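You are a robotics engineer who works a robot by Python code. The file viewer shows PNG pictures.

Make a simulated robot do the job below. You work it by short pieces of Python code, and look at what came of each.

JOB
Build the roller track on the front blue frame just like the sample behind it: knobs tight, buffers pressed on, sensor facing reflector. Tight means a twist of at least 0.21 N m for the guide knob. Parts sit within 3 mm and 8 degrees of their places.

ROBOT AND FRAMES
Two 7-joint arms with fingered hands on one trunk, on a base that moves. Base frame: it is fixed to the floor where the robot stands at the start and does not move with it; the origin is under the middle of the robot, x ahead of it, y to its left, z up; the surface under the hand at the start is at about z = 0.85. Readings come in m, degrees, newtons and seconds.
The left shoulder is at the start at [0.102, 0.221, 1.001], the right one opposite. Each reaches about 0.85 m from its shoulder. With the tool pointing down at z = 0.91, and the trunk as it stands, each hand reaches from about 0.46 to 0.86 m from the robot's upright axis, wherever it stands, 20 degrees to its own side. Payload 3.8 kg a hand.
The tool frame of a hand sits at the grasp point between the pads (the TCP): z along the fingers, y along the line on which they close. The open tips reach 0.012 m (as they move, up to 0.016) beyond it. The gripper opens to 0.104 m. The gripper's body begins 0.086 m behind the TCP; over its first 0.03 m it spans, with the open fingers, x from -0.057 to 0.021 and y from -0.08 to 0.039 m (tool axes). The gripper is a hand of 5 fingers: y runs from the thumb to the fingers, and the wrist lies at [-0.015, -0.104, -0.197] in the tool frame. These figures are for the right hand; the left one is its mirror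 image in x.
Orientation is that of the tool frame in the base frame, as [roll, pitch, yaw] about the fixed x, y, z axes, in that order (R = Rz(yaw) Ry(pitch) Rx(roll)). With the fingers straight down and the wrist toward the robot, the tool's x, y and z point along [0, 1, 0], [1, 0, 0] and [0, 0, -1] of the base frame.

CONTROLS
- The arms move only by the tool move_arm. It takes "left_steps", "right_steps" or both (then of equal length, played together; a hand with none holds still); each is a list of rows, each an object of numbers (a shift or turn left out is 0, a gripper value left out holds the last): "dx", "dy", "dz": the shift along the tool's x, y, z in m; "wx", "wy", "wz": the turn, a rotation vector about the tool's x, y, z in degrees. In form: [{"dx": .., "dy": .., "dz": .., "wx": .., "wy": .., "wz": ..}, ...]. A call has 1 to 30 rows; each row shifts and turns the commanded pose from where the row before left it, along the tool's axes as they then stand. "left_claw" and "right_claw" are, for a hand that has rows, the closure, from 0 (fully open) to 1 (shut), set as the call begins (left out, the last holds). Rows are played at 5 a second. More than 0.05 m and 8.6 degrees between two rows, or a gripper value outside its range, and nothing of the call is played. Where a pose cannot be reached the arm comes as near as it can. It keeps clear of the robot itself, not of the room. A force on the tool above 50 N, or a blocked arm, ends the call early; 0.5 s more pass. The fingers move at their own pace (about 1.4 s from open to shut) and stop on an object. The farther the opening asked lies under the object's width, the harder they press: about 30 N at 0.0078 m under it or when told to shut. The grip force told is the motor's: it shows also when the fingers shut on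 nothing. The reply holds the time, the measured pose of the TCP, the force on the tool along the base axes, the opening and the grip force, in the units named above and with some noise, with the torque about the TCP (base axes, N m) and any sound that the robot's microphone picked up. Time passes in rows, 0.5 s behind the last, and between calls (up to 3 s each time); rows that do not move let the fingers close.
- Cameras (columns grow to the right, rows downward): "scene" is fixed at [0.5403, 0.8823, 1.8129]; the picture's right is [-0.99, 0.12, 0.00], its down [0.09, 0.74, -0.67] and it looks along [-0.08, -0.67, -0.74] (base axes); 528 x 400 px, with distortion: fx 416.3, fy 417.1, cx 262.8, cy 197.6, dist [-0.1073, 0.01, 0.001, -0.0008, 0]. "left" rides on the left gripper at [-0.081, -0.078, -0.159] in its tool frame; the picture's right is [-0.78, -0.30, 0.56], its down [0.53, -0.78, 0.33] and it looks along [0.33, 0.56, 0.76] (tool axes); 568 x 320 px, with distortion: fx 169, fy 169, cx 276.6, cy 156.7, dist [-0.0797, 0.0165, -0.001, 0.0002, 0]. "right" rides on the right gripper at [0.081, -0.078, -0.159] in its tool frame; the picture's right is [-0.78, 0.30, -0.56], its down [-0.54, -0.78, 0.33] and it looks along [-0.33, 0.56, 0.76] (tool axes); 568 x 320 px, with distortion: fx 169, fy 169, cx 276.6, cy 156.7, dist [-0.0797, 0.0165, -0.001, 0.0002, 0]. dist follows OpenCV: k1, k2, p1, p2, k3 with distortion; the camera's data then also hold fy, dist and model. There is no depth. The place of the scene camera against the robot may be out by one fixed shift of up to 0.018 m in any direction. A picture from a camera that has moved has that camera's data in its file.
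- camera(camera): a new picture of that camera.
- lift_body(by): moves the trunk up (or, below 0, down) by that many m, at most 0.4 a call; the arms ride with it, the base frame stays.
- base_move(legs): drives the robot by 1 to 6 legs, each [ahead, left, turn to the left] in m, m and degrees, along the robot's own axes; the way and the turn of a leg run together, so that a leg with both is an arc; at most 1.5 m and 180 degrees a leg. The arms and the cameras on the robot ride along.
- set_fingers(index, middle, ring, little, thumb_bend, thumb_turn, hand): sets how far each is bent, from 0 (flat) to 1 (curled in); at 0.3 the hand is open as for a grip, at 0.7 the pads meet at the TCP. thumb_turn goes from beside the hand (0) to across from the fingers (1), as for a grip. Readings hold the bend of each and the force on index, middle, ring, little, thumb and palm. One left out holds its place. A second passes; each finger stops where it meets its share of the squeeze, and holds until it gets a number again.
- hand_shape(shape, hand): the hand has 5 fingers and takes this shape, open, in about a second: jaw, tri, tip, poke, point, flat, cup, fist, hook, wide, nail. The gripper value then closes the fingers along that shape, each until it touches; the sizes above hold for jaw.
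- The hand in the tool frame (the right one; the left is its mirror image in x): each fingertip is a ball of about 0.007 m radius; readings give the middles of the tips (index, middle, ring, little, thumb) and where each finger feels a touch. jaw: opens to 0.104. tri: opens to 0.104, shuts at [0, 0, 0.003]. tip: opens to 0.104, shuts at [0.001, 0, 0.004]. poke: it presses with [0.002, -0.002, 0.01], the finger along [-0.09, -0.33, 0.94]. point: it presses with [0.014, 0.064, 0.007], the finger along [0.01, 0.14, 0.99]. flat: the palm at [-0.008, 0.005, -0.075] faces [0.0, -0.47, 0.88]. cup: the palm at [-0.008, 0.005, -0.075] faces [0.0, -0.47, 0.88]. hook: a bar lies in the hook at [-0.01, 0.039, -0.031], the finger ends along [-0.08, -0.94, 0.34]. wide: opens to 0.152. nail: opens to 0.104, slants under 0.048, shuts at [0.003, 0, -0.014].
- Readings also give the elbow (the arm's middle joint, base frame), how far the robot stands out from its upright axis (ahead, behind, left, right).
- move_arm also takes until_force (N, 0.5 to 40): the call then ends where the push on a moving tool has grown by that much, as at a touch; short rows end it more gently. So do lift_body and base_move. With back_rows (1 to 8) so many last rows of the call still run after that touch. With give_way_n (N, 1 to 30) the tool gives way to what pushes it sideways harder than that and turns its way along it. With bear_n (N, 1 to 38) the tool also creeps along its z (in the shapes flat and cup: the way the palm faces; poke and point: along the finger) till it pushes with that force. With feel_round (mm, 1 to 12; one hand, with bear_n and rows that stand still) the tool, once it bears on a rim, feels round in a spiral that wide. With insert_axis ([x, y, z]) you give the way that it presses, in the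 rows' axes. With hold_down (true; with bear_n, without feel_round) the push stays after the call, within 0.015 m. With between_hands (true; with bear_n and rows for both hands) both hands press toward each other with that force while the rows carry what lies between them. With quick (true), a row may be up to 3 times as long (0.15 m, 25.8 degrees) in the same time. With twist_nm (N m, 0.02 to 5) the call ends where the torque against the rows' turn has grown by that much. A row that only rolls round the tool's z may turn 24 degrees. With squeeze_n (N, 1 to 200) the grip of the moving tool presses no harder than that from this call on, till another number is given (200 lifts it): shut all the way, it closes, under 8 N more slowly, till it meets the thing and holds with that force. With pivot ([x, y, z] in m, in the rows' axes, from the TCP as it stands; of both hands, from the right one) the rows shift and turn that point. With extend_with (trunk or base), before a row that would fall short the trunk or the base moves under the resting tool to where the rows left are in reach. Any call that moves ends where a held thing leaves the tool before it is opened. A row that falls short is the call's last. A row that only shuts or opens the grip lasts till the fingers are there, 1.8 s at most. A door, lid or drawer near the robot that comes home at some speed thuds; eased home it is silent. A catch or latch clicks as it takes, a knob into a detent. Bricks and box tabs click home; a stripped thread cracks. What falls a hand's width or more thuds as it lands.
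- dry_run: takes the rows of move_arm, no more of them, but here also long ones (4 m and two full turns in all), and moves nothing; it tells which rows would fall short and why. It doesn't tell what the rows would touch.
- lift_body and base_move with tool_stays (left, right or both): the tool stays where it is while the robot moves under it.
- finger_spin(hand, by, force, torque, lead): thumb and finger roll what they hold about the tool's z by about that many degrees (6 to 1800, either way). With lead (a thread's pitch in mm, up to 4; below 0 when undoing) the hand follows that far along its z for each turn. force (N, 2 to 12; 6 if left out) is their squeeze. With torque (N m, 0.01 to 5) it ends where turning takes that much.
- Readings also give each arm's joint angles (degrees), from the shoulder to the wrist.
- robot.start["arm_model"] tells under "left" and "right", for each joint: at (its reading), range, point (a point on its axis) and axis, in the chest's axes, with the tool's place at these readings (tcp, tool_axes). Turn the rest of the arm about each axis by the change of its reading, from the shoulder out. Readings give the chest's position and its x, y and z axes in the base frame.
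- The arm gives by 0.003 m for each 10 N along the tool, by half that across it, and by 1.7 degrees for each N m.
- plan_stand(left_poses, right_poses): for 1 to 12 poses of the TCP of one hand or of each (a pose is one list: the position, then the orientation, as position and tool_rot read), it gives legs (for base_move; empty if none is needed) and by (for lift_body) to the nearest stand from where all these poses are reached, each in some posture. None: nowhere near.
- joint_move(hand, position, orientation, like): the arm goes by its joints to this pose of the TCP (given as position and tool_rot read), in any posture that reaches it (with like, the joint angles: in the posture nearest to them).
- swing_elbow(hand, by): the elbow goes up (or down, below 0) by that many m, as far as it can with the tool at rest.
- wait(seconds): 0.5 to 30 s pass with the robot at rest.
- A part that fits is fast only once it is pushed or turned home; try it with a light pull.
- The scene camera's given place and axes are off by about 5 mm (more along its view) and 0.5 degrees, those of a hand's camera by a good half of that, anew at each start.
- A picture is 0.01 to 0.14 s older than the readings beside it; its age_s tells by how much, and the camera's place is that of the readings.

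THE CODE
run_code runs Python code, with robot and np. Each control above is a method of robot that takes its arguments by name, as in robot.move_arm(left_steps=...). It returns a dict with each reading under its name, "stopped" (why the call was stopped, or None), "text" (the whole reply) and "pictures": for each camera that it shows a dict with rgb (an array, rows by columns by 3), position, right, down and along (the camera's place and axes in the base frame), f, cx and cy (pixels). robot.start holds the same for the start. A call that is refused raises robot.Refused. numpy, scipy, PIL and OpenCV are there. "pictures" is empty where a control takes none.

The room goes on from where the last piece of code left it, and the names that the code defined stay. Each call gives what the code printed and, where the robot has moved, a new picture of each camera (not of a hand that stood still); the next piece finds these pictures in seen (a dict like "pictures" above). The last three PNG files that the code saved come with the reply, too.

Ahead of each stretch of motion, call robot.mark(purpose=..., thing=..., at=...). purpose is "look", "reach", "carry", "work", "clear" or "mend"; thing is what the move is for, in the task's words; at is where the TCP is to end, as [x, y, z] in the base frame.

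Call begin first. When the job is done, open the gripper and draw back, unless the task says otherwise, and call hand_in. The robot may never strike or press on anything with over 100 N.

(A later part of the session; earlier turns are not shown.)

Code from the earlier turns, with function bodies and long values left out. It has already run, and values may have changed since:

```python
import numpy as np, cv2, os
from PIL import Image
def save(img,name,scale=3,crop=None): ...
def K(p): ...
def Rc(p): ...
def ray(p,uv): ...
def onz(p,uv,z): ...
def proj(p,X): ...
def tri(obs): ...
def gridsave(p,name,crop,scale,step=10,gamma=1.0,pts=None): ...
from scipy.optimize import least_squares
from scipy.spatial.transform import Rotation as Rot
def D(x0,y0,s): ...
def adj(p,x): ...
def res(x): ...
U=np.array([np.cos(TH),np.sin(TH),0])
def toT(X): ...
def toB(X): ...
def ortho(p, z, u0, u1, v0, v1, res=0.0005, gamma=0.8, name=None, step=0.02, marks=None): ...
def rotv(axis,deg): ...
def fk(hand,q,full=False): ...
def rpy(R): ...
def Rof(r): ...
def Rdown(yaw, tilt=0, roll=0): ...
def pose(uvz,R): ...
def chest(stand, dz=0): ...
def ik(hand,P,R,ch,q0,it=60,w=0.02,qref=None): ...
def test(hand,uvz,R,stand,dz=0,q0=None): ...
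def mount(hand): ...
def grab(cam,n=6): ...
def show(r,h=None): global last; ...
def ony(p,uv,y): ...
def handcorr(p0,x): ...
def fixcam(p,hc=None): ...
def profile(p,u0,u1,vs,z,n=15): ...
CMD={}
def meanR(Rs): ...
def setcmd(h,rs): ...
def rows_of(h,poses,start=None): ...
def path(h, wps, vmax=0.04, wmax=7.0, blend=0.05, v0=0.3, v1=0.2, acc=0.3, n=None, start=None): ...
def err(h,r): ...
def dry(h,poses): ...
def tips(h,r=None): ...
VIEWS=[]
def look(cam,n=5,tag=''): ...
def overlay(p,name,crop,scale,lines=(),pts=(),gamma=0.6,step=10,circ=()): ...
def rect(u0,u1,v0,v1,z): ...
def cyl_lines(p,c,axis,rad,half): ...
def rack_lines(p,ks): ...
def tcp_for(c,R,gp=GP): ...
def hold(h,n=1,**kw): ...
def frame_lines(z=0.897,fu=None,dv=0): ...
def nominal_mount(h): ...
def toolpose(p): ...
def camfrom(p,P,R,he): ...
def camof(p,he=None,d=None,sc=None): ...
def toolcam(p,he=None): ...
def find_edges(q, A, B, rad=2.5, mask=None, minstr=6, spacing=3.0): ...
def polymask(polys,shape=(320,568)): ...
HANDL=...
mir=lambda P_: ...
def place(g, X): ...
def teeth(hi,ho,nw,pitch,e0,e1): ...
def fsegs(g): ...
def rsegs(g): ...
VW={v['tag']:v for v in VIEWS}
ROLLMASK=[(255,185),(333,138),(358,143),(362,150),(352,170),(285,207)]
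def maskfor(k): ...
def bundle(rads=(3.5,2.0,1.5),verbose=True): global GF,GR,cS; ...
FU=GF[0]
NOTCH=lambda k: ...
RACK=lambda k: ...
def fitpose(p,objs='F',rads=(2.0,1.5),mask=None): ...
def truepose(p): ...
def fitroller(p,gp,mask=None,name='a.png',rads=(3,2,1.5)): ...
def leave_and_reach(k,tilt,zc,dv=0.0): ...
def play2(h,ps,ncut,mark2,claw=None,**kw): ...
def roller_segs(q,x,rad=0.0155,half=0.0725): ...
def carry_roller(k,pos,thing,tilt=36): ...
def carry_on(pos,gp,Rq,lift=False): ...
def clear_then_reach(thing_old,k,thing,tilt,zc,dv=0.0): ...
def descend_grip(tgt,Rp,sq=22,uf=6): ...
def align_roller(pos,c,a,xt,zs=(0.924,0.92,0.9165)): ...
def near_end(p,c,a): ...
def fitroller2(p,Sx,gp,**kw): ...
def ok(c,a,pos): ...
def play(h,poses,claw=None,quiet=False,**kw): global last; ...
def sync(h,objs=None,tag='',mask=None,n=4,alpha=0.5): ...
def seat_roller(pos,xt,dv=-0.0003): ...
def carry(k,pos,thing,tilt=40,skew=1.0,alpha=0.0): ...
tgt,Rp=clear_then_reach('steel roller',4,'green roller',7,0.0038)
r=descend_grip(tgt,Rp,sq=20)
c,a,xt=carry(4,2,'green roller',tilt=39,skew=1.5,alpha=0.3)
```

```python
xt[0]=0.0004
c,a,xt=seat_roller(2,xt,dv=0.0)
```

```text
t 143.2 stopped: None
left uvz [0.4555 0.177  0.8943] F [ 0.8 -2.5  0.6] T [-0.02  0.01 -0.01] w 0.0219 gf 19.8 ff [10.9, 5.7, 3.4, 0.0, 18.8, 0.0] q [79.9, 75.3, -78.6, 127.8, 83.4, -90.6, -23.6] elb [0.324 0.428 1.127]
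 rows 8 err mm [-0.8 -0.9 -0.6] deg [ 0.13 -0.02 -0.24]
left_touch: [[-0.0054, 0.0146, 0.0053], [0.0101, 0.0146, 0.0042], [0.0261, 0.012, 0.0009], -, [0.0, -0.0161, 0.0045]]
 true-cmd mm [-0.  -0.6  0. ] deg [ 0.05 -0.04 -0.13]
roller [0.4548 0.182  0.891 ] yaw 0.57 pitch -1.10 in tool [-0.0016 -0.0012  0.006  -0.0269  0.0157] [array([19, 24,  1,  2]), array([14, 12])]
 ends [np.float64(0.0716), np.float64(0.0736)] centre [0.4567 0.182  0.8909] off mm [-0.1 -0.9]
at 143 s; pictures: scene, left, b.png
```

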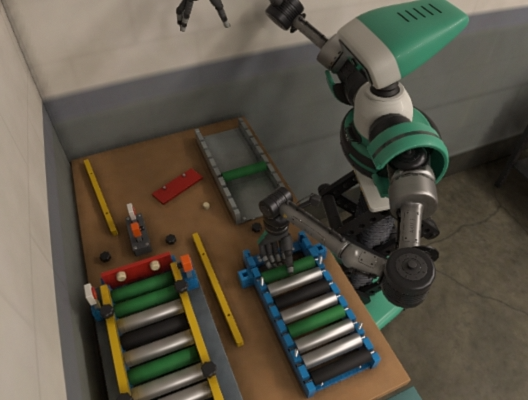

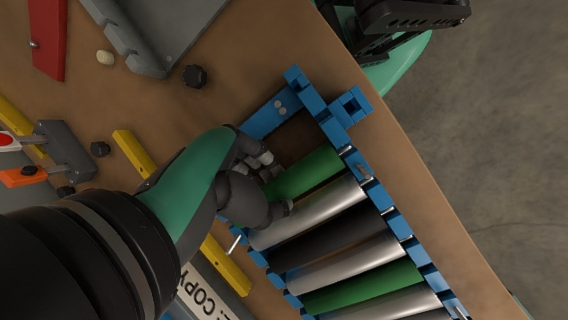

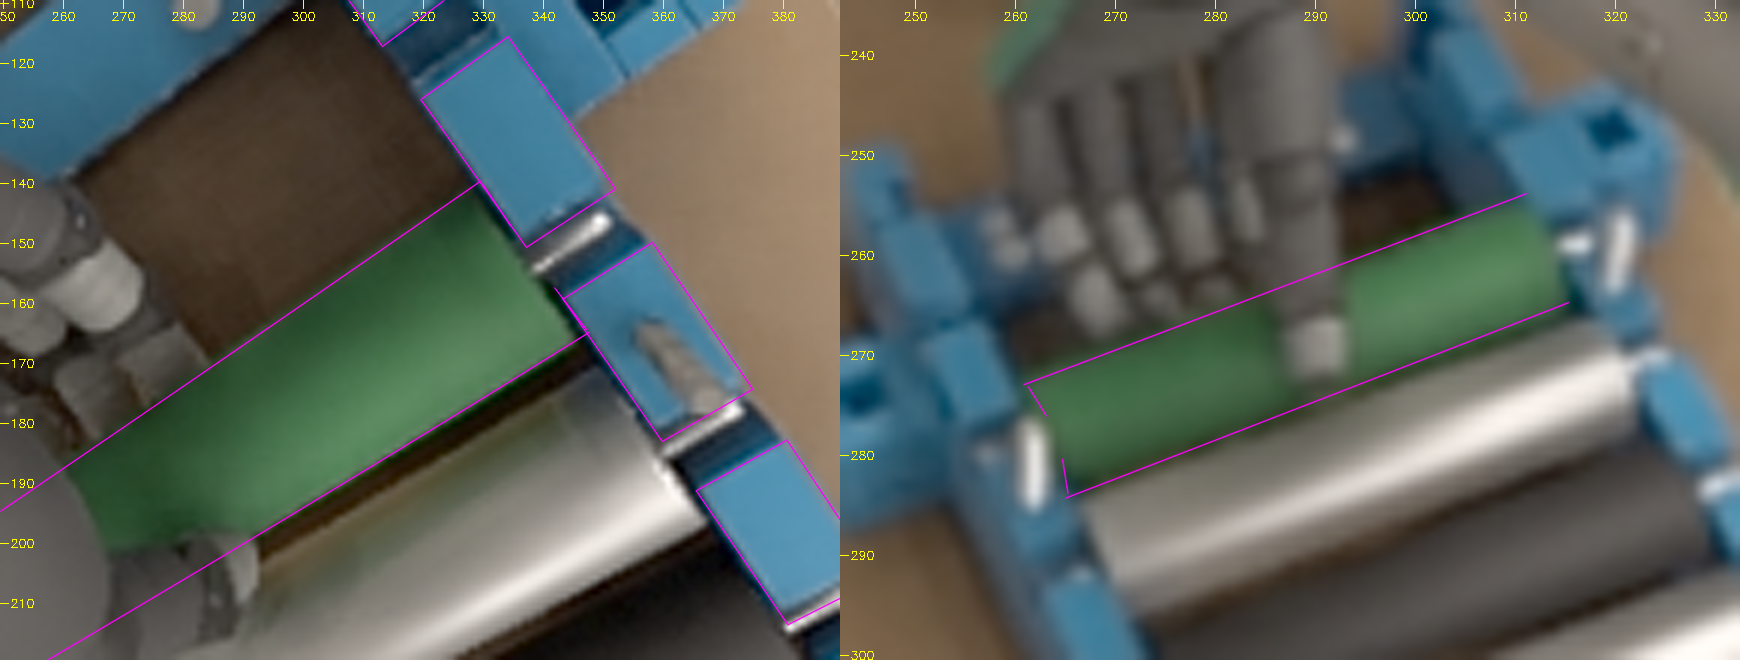

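```python
tgt,Rp=clear_then_reach('green roller',3,'green roller',10,0.004,dv=0.0007)
r=descend_grip(tgt,Rp,sq=20); print(r['left_fingertips'])
assert r['left_grasp_force']>15
c,a,xt=carry(3,1,'green roller',tilt=37,skew=1.5,alpha=0.3)
```

```text
t 148.0 stopped: None
left uvz [ 0.4312 -0.2127  0.9241] F [-0.6 -0.4  0.7] T [ 0.04 -0.02 -0.03] w 0.031 gf 0.0 ff [0.0, 0.0, 0.0, 0.0, 0.0, 0.0] q [85.4, 20.2, -80.0, 101.1, 77.6, -70.8, 4.8] elb [0.443 0.184 1.101]
 rows 12 err mm [ 0.3 -1.2 -1.2] deg [ 0.1 -0.  -0.1]
 true-cmd mm [ 0.2 -0.7 -1. ] deg [ 0.1  -0.02 -0.03]
t 149.7 stopped: None
left uvz [ 0.43   -0.2115  0.8947] F [-0.6  0.6 -0.5] T [0.01 0.02 0.01] w 0.031 gf 0.1 ff [0.1, 0.0, 0.0, 0.0, 0.0, 0.0] q [82.7, 20.3, -81.8, 100.7, 74.8, -68.4, 4.4] elb [0.44  0.183 1.084]
 rows 5 err mm [-1.   0.1 -0.6] deg [-0.  -0.  -0.1]
short by mm [-1.   0.1 -0.6]
t 150.8 stopped: None
left uvz [ 0.4298 -0.2114  0.895 ] F [-0.1  0.4  0.2] T [ 0.01  0.01 -0.08] w 0.0232 gf 20.6 ff [9.7, 4.9, 3.4, 0.0, 18.1, 0.1] q [82.7, 20.4, -81.8, 100.7, 74.9, -68.4, 4.2] elb [0.44  0.183 1.084]
 rows 1 err mm [-1.2  0.1 -0.3] deg [ 0.1  0.1 -0.2]
left_mean force: [-0.01, -0.76, 0.32] |left_touch: [[-0.0061, 0.0153, 0.0053], [0.0111, 0.0148, 0.0045], [0.0268, 0.0138, 0.0015], -, [0.0002, -0.016, 0.0053]] |right_mean force: [-0.05, -0.2, 0.11]
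[[-0.0051, 0.0191, 0.0043], [0.011, 0.0194, 0.0039], [0.0273, 0.0191, 0.0011], [0.0426, 0.0161, -0.0118], [0.0007, -0.0207, 0.0027]]
 true-cmd mm [-0.9 -0.4  0.3] deg [ 0.09  0.09 -0.22]
 gp [ 0.0009 -0.0007  0.0043]
17 every row is in reach
t 155.2 stopped: None
left uvz [0.4556 0.1399 0.9344] F [-1.1  0.2 -1.7] T [-0.05  0.01 -0.05] w 0.0221 gf 20.2 ff [10.4, 5.0, 2.8, 0.1, 17.2, 0.1] q [85.8, 70.1, -76.8, 127.7, 88.9, -93.9, -18.9] elb [0.345 0.413 1.135]
 rows 17 err mm [-0.3  1.2  0.6] deg [-0.49 -0.09 -0.19]
left_touch: [[-0.0064, 0.0166, 0.005], [0.0111, 0.0141, 0.0054], [0.0283, 0.0141, 0.0003], -, [0.0001, -0.0163, 0.0041]]
 true-cmd mm [0.3 1.7 0.3] deg [-0.43 -0.05 -0.1 ]
target 0.4567446241295008 0.14294763148593884
roller [0.4567 0.1446 0.9295] yaw 0.42 pitch 0.17 in tool [ 0.0006 -0.0006  0.0063 -0.0348  0.0037] [array([18, 23,  2,  1]), array([14, 20])]
 ends [np.float64(0.0736), np.float64(0.0738)] centre [0.4565 0.1446 0.9295] off mm [-0.2  1.7]
at 155 s; pictures: scene, left, a.png
```

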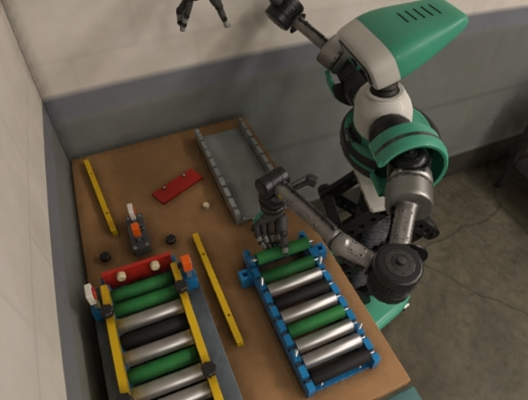

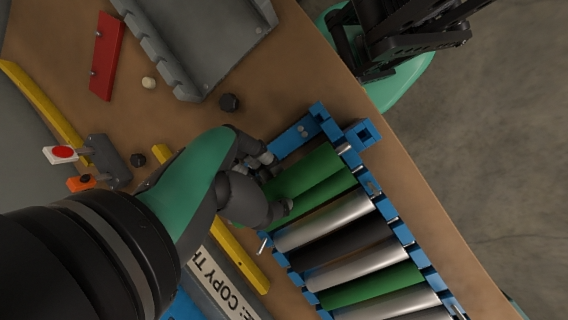

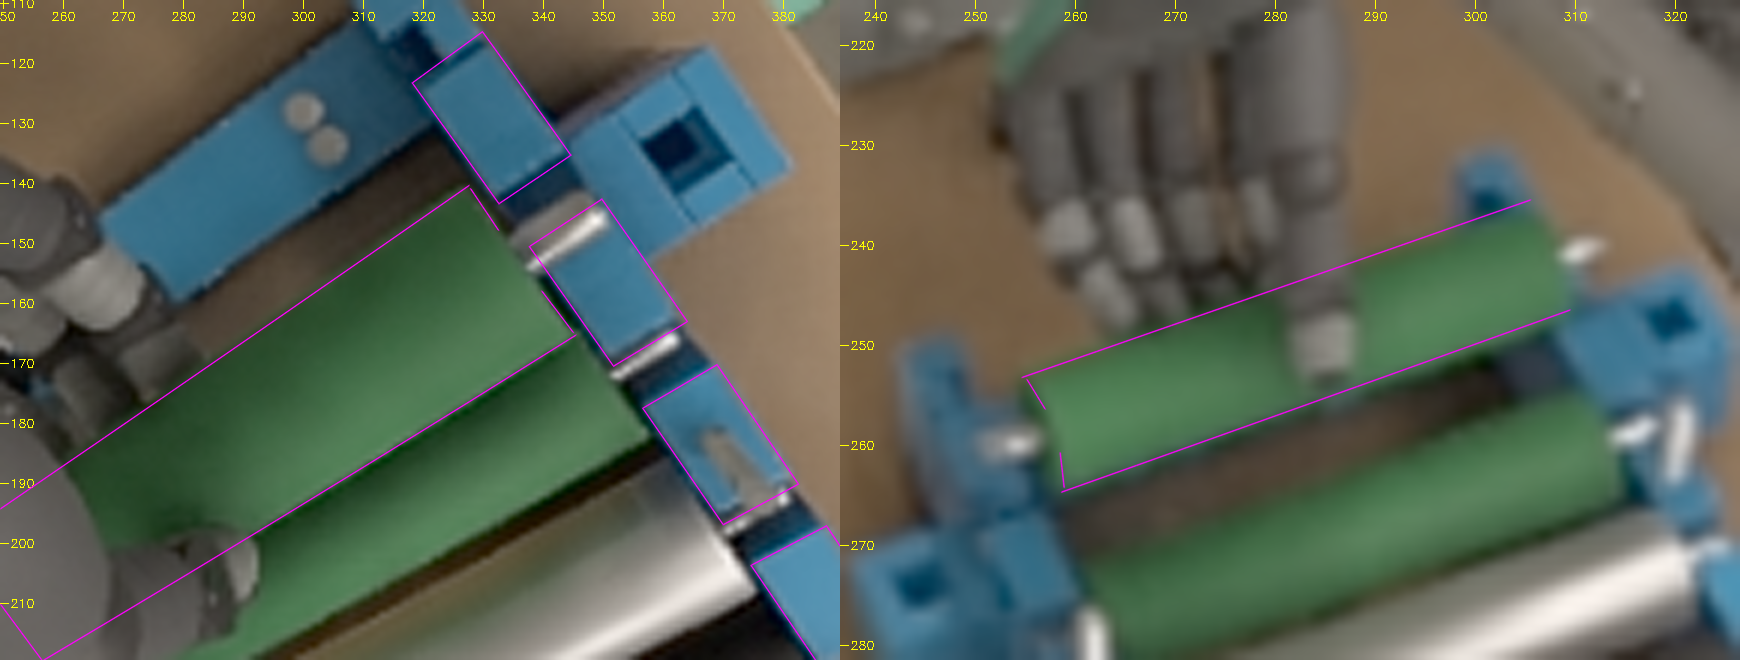

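```python
c,a,xt=seat_roller(1,xt,dv=0.0)
VW.update({v['tag']:v for v in VIEWS if v['tag']})
print([k for k in VW])
ims=[ortho(camof(VW[k]),0.856,0.52,0.82,-0.36,0.06,res=0.0005,step=0.02,gamma=0.7) for k in ('hover1','seat1','hover2','hover3')]
Image.fromarray(np.vstack([np.hstack(ims[:2]),np.hstack(ims[2:])])).save('a.png')
```

```text
t 157.0 stopped: stopped in row 6 (left hand): the force on the tool changed by as much as was asked; the commanded pose now lies on the row's line, as far along as the tool got
left uvz [0.4566 0.1378 0.9125] F [-0.1 -1.1 -1. ] T [-0.01 -0.09  0.06] w 0.022 gf 19.9 ff [12.1, 5.4, 2.9, 0.0, 19.1, 0.0] q [83.3, 69.7, -78.0, 127.4, 85.7, -91.7, -19.0] elb [0.348 0.406 1.126]
 rows 8 err mm [ 0.3 -1.   0. ] deg [ 0.1  -0.52  0.22]
left_touch: [[-0.0067, 0.016, 0.0047], [0.0099, 0.0146, 0.0054], [0.0283, 0.0135, 0.0003], -, [-0.0003, -0.0159, 0.0041]]
 true-cmd mm [ 1.2 -0.3  0.9] deg [ 0.03 -0.53  0.26]
roller [0.4575 0.1426 0.9087] yaw -0.26 pitch 4.57 in tool [-0.0001 -0.0005  0.0062 -0.0699 -0.0585] [array([19, 24,  2,  1]), array([14, 19])]
 ends [np.float64(0.0734), np.float64(0.0734)] centre [0.4576 0.1426 0.9087] off mm [ 0.8 -0.4]
['hoverK1', 'atK1', 'hover9', 'L0', 'R0', 'L1', 'R1', 'L2', 'R2', 'S0', 'S2', '_', 'seat9', 'seat9b', 'hoverS4', 'grip8', 'hover8', 'hoverS4b', 'grip8b', 'seat8', 'hoverR7', 'grip7', 'hover7', 'seat7', 'seat7b', 'hoverR2', 'hoverG1b', 'grip2', 'hover6', 'low6', 'seat6', 'hoverR6', 'grip6', 'hover5', 'seat5', 'hoverR1', 'grip1', 'hover4', 'seat4', 'hoverR5', 'grip5', 'hover3', 'seat3', 'hoverR4', 'grip4', 'hover2', 'seat2', 'hoverR3', 'grip3', 'hover1', 'seat1']
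at 157 s; pictures: scene, left, b.png, a.png
```

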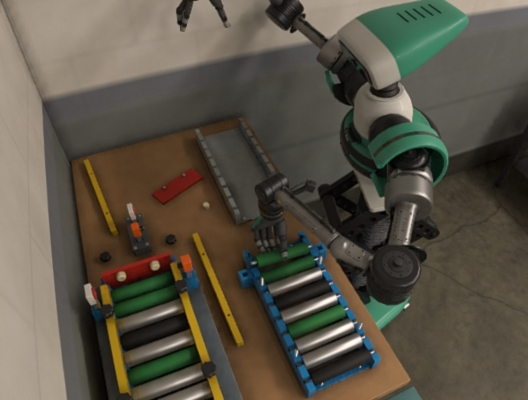

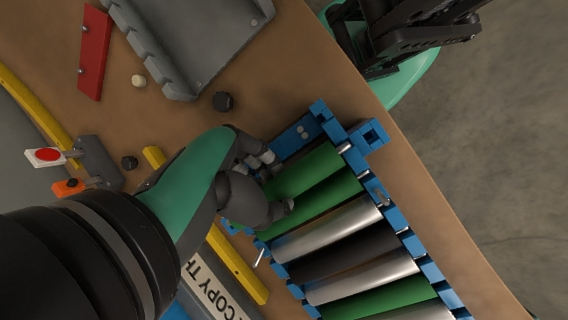

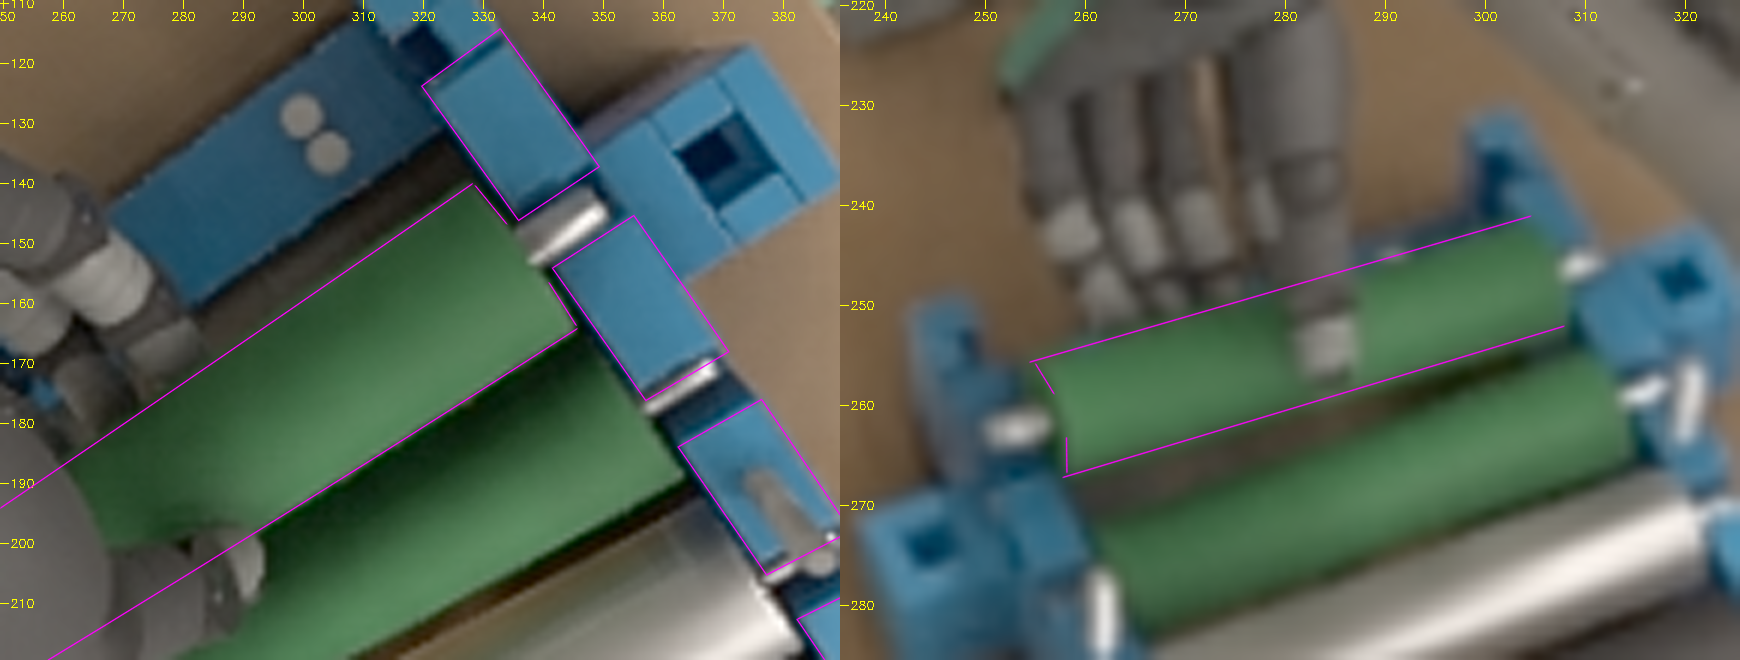

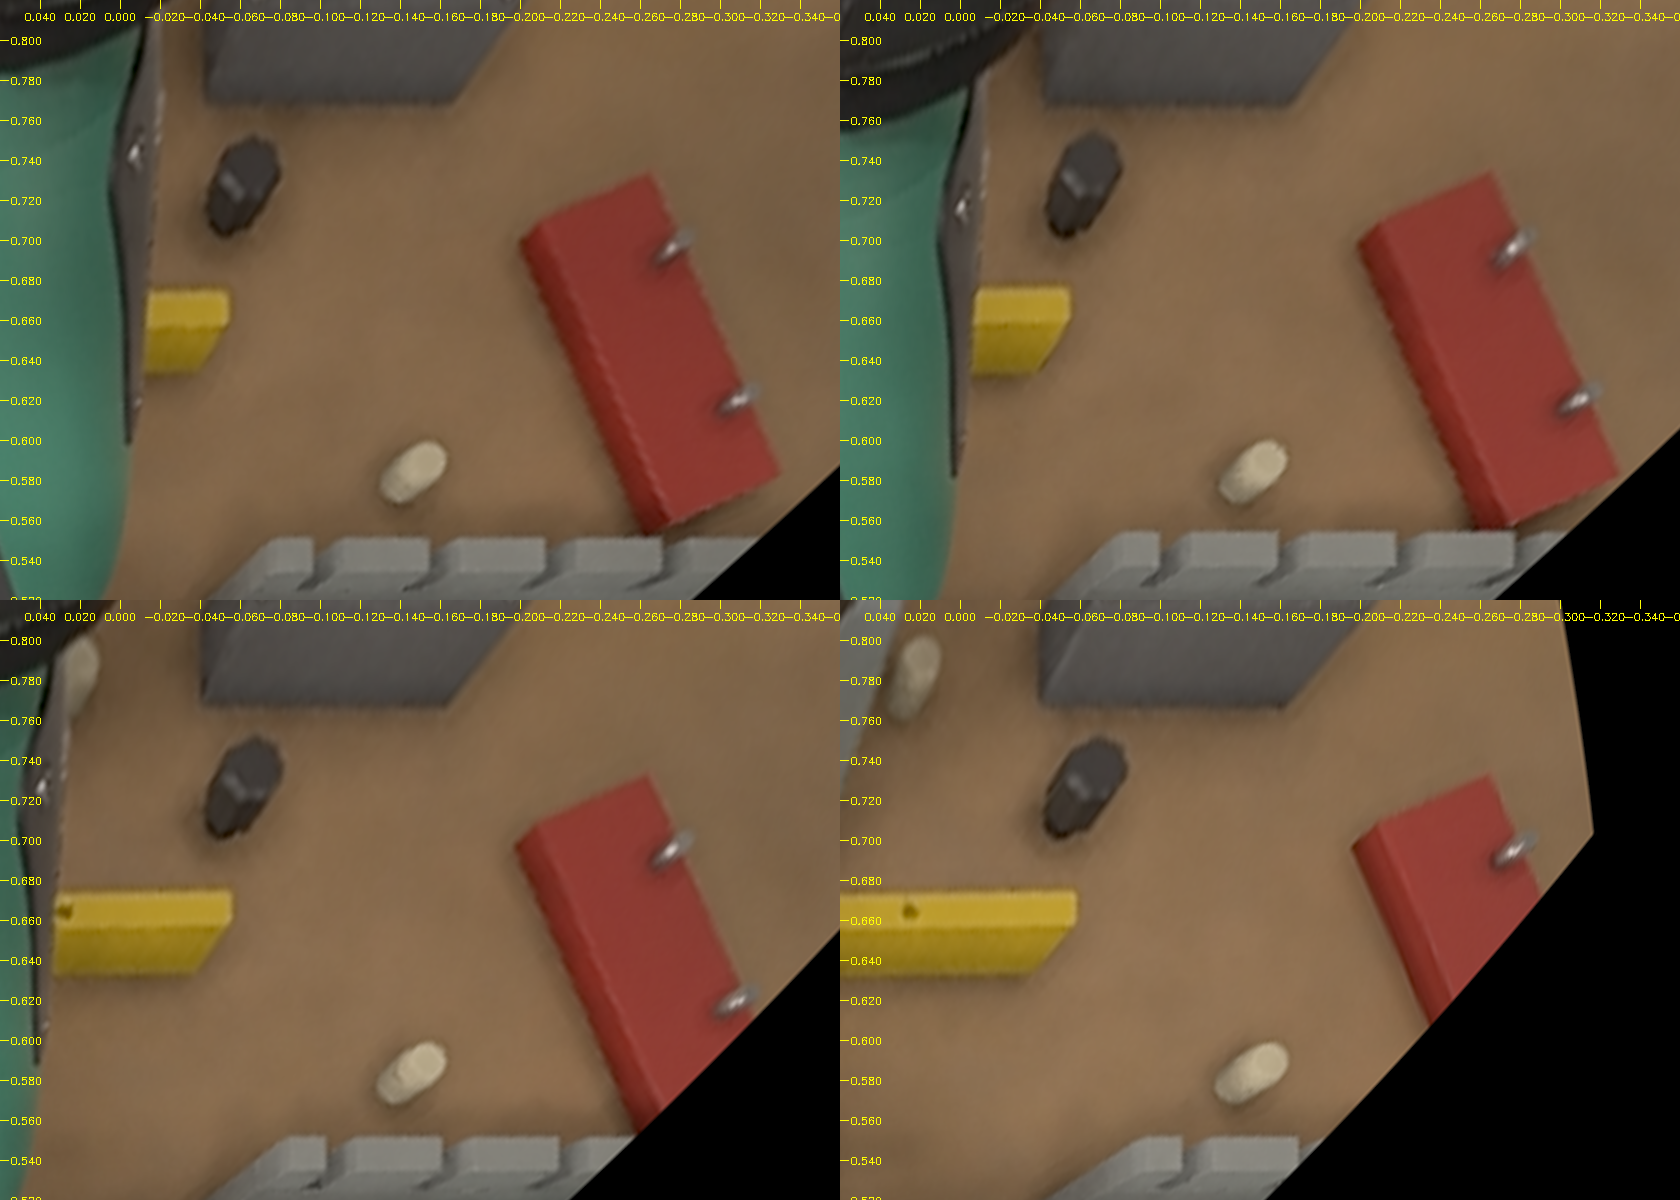

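```python
P,R=CMD['left']; Pt,Rt=truepose([v for v in VIEWS if v['cam']=='left'][-1]); CMD['left']=((P+Pt)/2,R); P=CMD['left'][0]
ne=c-a*0.0735; g=Rt.T@(toB(ne)-Pt); ax=np.cross(toB(a),U)*0.75; print(ne)
ps=[]
for f,z in ((0,ne[2]+0.001),(0.2,ne[2]),(0.45,0.901),(0.7,0.8985),(0.9,0.896),(1.0,0.8935),(1.0,0.8912)):
    Rn=Rot.from_rotvec(ax*f).as_matrix()@R; ps.append((toB(tcp_for([0.3820,NOTCH(1)-0.0002,z],Rn,g)),Rn))
robot.mark(purpose='mend',thing='green roller',at=list(ps[-1][0]))
r=play('left',ps,until_force=7)
p=sync('left','F','seat1b',mask=polymask([HANDL,ROLLMASK]),alpha=0); Sx=look('scene',4)
c,a,xt=fitroller2(p,Sx,xt[:3],a0=xt[3:],sig=(0.1,0.1),rads=(4,3,2,1.5))
```

```text
[0.3843 0.1429 0.9028]
t 158.7 stopped: stopped in row 6 (left hand): the force on the tool changed by as much as was asked; the commanded pose now lies on the row's line, as far along as the tool got
left uvz [0.4543 0.1363 0.9082] F [ 1.   1.7 -2.6] T [ 0.01 -0.    0.01] w 0.0219 gf 20.0 ff [11.0, 4.7, 3.3, 0.0, 18.2, 0.0] q [82.4, 68.6, -78.1, 125.3, 87.6, -92.2, -19.5] elb [0.351 0.403 1.126]
 rows 7 err mm [-1.3 -1.8 -0.1] deg [0.09 0.89 0.53]
left_touch: [[-0.0067, 0.0152, 0.0054], [0.0107, 0.0147, 0.0057], [0.0274, 0.0139, 0.0009], -, [0.0009, -0.0168, 0.0051]]
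 true-cmd mm [-1.1 -0.8 -0.5] deg [0.06 0.88 0.54]
roller [0.4551 0.1422 0.9027] yaw -1.48 pitch -1.82 in tool [ 0.0009 -0.001   0.007  -0.013  -0.0289] [array([18, 23,  2,  2]), array([12, 20])]
 ends [np.float64(0.0734)] centre [0.4552 0.1422 0.9027] off mm [-1.5 -0.7]
at 159 s; pictures: scene, left, a.png
```

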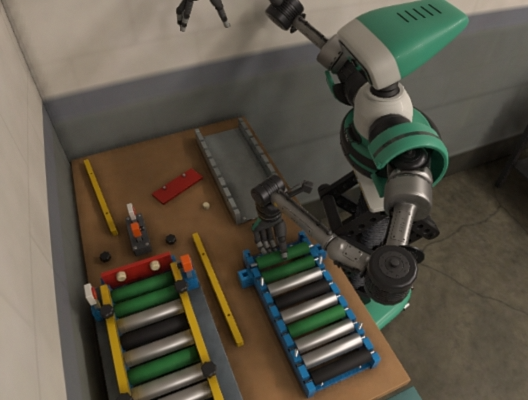

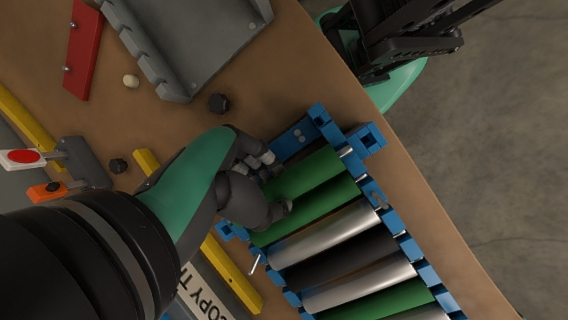

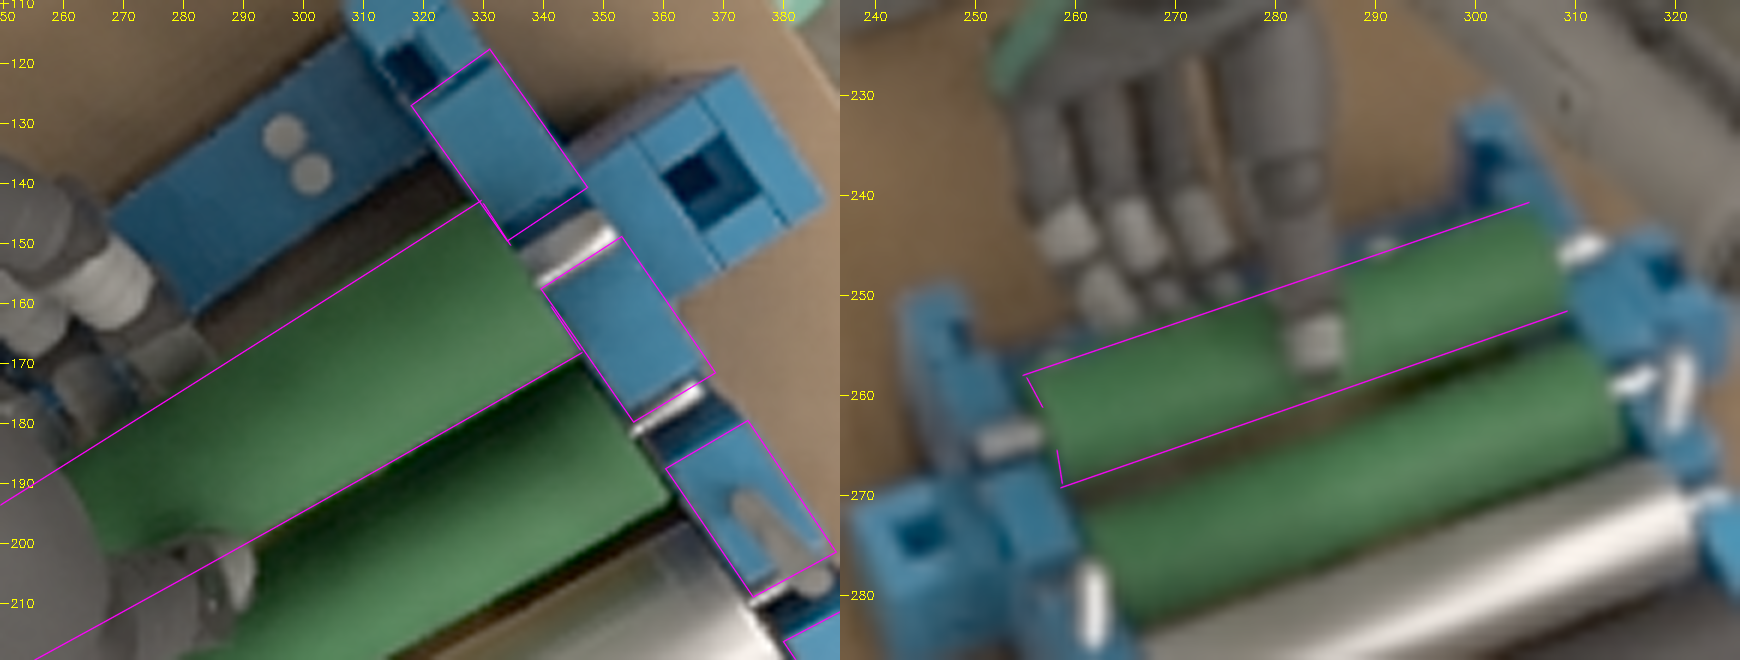

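```python
Pt,Rt=truepose([v for v in VIEWS if v['cam']=='left'][-1]); P,R=CMD['left']
CMD['left']=((P+Pt)/2,meanR([R,Rt])); P,R=CMD['left']; g=Rt.T@(toB(c)-Pt); aa=R@Rt.T@toB(a)
Rn=Rot.from_rotvec(np.cross(aa,U)*0.85).as_matrix()@R
ps=[(toB(tcp_for([FU-0.0003,NOTCH(1)+0.0003,z],Rn,g)),Rn) for z in (0.9035,0.902,0.899,0.896,0.893,0.8912)]
r=play('left',ps,until_force=7)
p=sync('left','F','seat1c',mask=polymask([HANDL,ROLLMASK]),alpha=0); Sx=look('scene',4)
c,a,xt=fitroller2(p,Sx,xt[:3],a0=xt[3:],sig=(0.1,0.1),rads=(4,3,2,1.5))
```

```text
t 160.2 stopped: None
left uvz [0.4559 0.1377 0.8968] F [ 0.9 -2.5 -0.5] T [-0.01 -0.02  0.01] w 0.0208 gf 20.3 ff [12.2, 5.1, 2.8, 0.0, 17.6, 0.0] q [81.2, 68.6, -78.7, 125.2, 85.6, -90.9, -18.7] elb [0.351 0.405 1.118]
 rows 6 err mm [ 0.2 -0.6  0.6] deg [ 0.23  1.12 -0.14]
left_touch: [[-0.007, 0.0151, 0.0039], [0.0114, 0.0155, 0.0043], [0.0277, 0.0138, 0.0007], -, [0.001, -0.0158, 0.0035]]
 true-cmd mm [ 0.3 -0.9  0.8] deg [ 0.22  1.05 -0.18]
roller [0.4557 0.142  0.8917] yaw 1.14 pitch -4.64 in tool [ 0.     -0.0005  0.0071  0.0004  0.035 ] [array([18, 23,  2,  2]), array([11, 18])]
 ends [np.float64(0.0732), np.float64(0.0746)] centre [0.456  0.142  0.8916] off mm [-0.7 -0.9]
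at 160 s; pictures: scene, left, a.png
```

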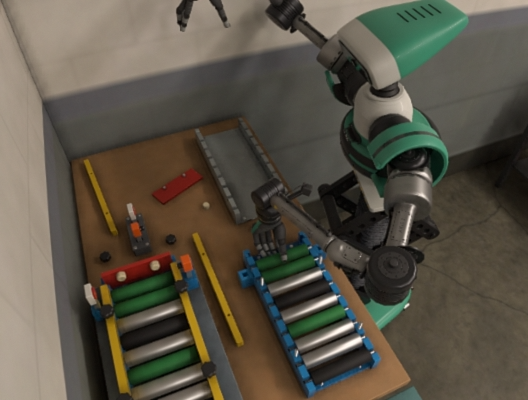

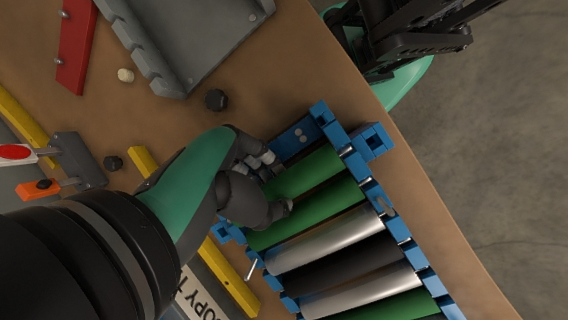

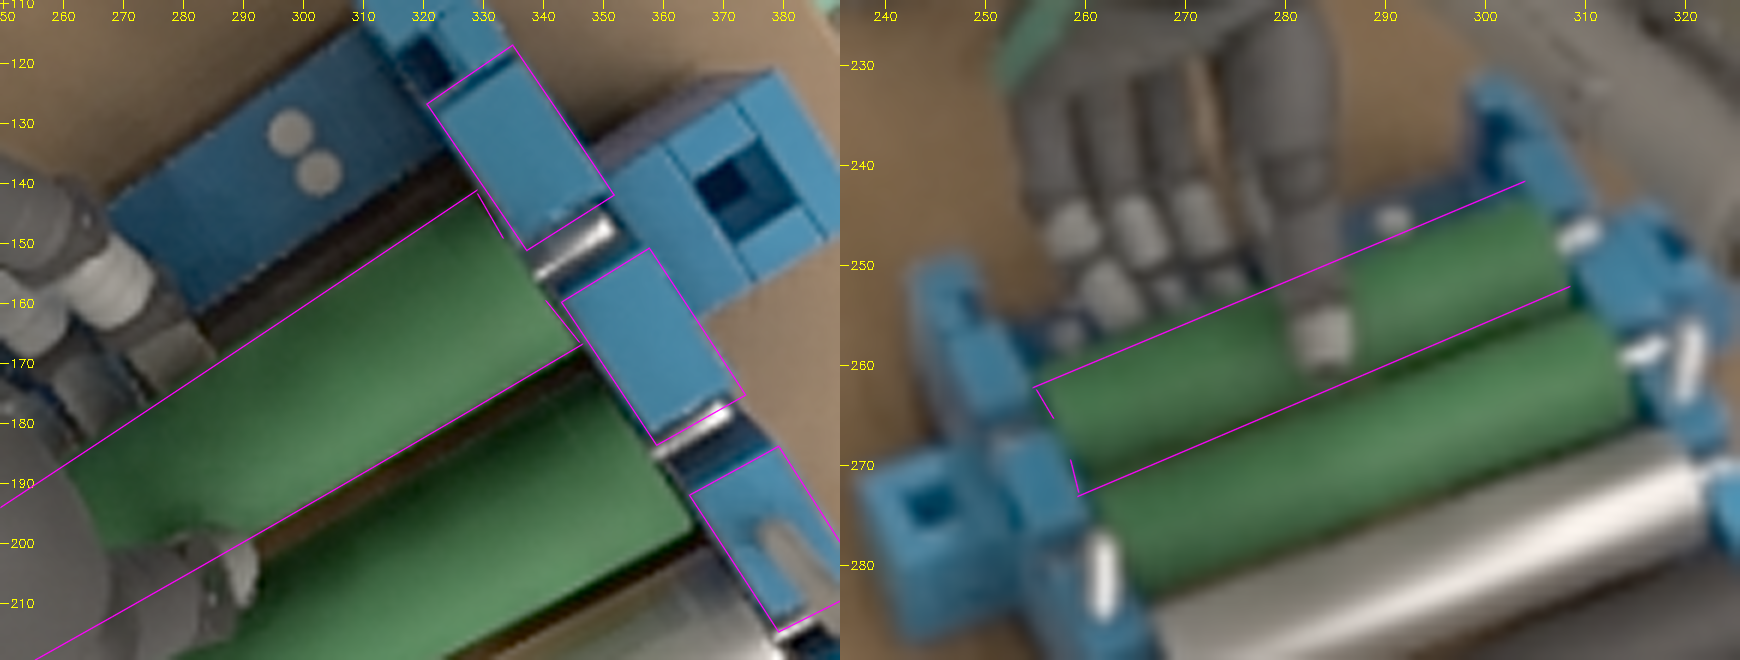

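```python
from scipy.spatial import ConvexHull
VW.update({v['tag']:v for v in VIEWS if v['tag']})
def box_v(x): # u,v,yaw,zbottom,lu,lv,h
    c,s=np.cos(x[2]),np.sin(x[2]); P=np.array([[a*x[4]/2,b*x[5]/2,z*x[6]] for a in(-1,1) for b in(-1,1) for z in(0,1)])
    return np.c_[x[0]+c*P[:,0]-s*P[:,1],x[1]+s*P[:,0]+c*P[:,1],x[3]+P[:,2]]
def cyl_v(x,n=24,ph=0): # u,v,zbottom,r,h
    t=np.arange(n)*2*np.pi/n+ph; return np.array([[x[0]+x[3]*np.cos(a),x[1]+x[3]*np.sin(a),x[2]+z*x[4]] for z in(0,1) for a in t])
def hull_pts(q,Vt,spacing=1.5,margin=0.8):
    uv=proj(q,toB(Vt)); h=ConvexHull(uv).vertices; out=[]; carry=spacing/2
    for i,j in zip(h,np.roll(h,-1)):
        ln=np.linalg.norm(uv[j]-uv[i]); s=carry
        while s<ln: out.append((i,j,s/ln)); s+=spacing
        carry=s-ln
    return np.array(out)
def edge_at(q,uv,nm,rad,mask,minstr,colf=None):
    img=q['f32']; H,W=img.shape[:2]; s=np.arange(-rad-.75,rad+.76,.25); res=[]
    for u,m in zip(uv,nm):
        if not(4<u[0]<W-5 and 4<u[1]<H-5) or (mask is not None and mask[int(u[1]),int(u[0])]): res.append(np.nan); continue
        g=np.array([m[1],-m[0]]); pts=(u+s[None,:,None]*m+np.array([-.5,0,.5])[:,None,None]*g).astype(np.float32)
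        pr=cv2.remap(img,pts[...,0],pts[...,1],cv2.INTER_CUBIC).mean(0)
        gr=np.linalg.norm(pr[4:]-pr[:-4],axis=1) if colf is None else colf(pr[:-4])-colf(pr[4:])
        ss=s[2:-2]; k=int(np.argmax(gr))
        if k in(0,len(gr)-1) or gr[k]<minstr: res.append(np.nan); continue
        res.append(ss[k]+.25*.5*(gr[k-1]-gr[k+1])/(gr[k-1]-2*gr[k]+gr[k+1]-1e-9))
    return np.array(res)
def vmask(p):
    VW['_']=p; return maskfor('_')
def fit_sil(fun,x0,sig,views,rads=(2.5,1.5,1.25),colf=None,minstr=4,name=None,sc=None,keep=None,verbose=True):
    x0=np.array(x0,float); x=x0.copy(); Q=[(camof(p),vmask(p)) for p in views]
    for rad in rads:
        E=[]
        for q,m in Q:
            Vt=fun(x); c=(toB(Vt)-q['position'])@Rc(q).T
            if (c[:,2]<0.02).any() or (np.hypot(c[:,0],c[:,1])/c[:,2]).max()>2.2: continue
            hp=hull_pts(q,Vt); i,j,t=hp[:,0].astype(int),hp[:,1].astype(int),hp[:,2:]
            X=Vt[i]+t*(Vt[j]-Vt[i]); uv=proj(q,toB(X)); tg=proj(q,toB(X+1e-3*(Vt[j]-Vt[i])))-uv; tg/=np.linalg.norm(tg,axis=1,keepdims=True); nm=np.c_[tg[:,1],-tg[:,0]]
            if ((uv-uv.mean(0))*nm).sum()<0: nm=-nm
            o=edge_at(q,uv,nm,rad,m,minstr,colf); g=~np.isnan(o)
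            if keep is not None: g&=keep(X)
            if g.sum()>2: E.append((q,i[g],j[g],t[g],uv[g]+o[g,None]*nm[g],nm[g]))
        def f(x,raw=False):
            Vt=fun(x); d=[((proj(q,toB(Vt[i]+t*(Vt[j]-Vt[i])))-e)*nm).sum(1) for q,i,j,t,e,nm in E]
            if raw: return d
            return np.r_[np.arcsinh(np.concatenate(d)/0.3)*.4,(x-x0)/sig]
        x=least_squares(f,x,x_scale=1e-3).x
    if verbose: print(x,[(len(d),round(float(np.median(abs(d))),2)) for d in f(x,True)])
    if name:
        T=[]
        for q,*_ in E[:12]:
            Vt=fun(x); uv=proj(q,toB(Vt)); c=uv.mean(0).round().astype(int); half=int(np.ptp(uv,axis=0).max()/2+6); H,W=q['f32'].shape[:2]
            x0_,y0_=np.clip(c[0]-half,0,max(W-2*half,0)),np.clip(c[1]-half,0,max(H-2*half,0)); h=ConvexHull(uv).vertices
            im=overlay(q,None,(x0_,y0_,min(x0_+2*half,W),min(y0_+2*half,H)),max(1,int(400/half/2)),lines=[Vt[np.r_[h,h[:1]]]],step=1000); T.append(cv2.resize(im,(400,400)))
        while len(T)%4: T.append(np.zeros((400,400,3),np.uint8))
        Image.fromarray(np.vstack([np.hstack(T[i:i+4]) for i in range(0,len(T),4)])).save(name)
    return x
red=lambda c:c[...,0]-1.3*c[...,1]; lum=lambda c:c.mean(-1); dark=lambda c:-c.mean(-1)
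vs=[VW[k] for k in('L0','R0','R1','L2','S0','S2','hover1','seat1c','hover2','hoverS4')]
PL=fit_sil(box_v,[0.643,-0.265,np.radians(23),0.85,0.164,0.061,0.008],[.01,.01,.1,.002,.01,.01,.004],vs,name='a.png'); print(np.degrees(PL[2]))
vs=[VW[k] for k in('L0','R0','S0','hover1','seat1c','hover2','hover3','hover4','hoverG1b','hoverR1')]
B1=fit_sil(cyl_v,[0.583,-0.1443,0.85,0.009,0.014],[.005,.005,.002,.003,.004],vs,colf=lum,name='b.png')
vs=[VW[k] for k in('L0','R0','L2','R2','hover4','hover3')]
B2=fit_sil(cyl_v,[0.779,0.0245,B1[2],B1[3],B1[4]],[.005,.005,.0003,.0003,.0003],vs,colf=lum,name='c.png')
```

```text
[ 0.6433 -0.2654  0.4096  0.849   0.1632  0.0591  0.0096] [(73, 0.22), (85, 0.15), (73, 0.22), (86, 0.19), (67, 0.15), (77, 0.15), (140, 0.33), (132, 0.15), (119, 0.18)]
23.46883751243134
[ 0.5835 -0.1456  0.8496  0.0096  0.0128] [(17, 0.16), (14, 0.3), (13, 0.23), (27, 0.19), (32, 0.15), (30, 0.2), (34, 0.16), (36, 0.21), (29, 0.29)]
[0.7805 0.024  0.8497 0.0096 0.0129] [(13, 0.17), (16, 0.14), (9, 0.27), (12, 0.16), (15, 0.24), (22, 0.12)]
at 160 s; pictures: a.png, b.png, c.png
```

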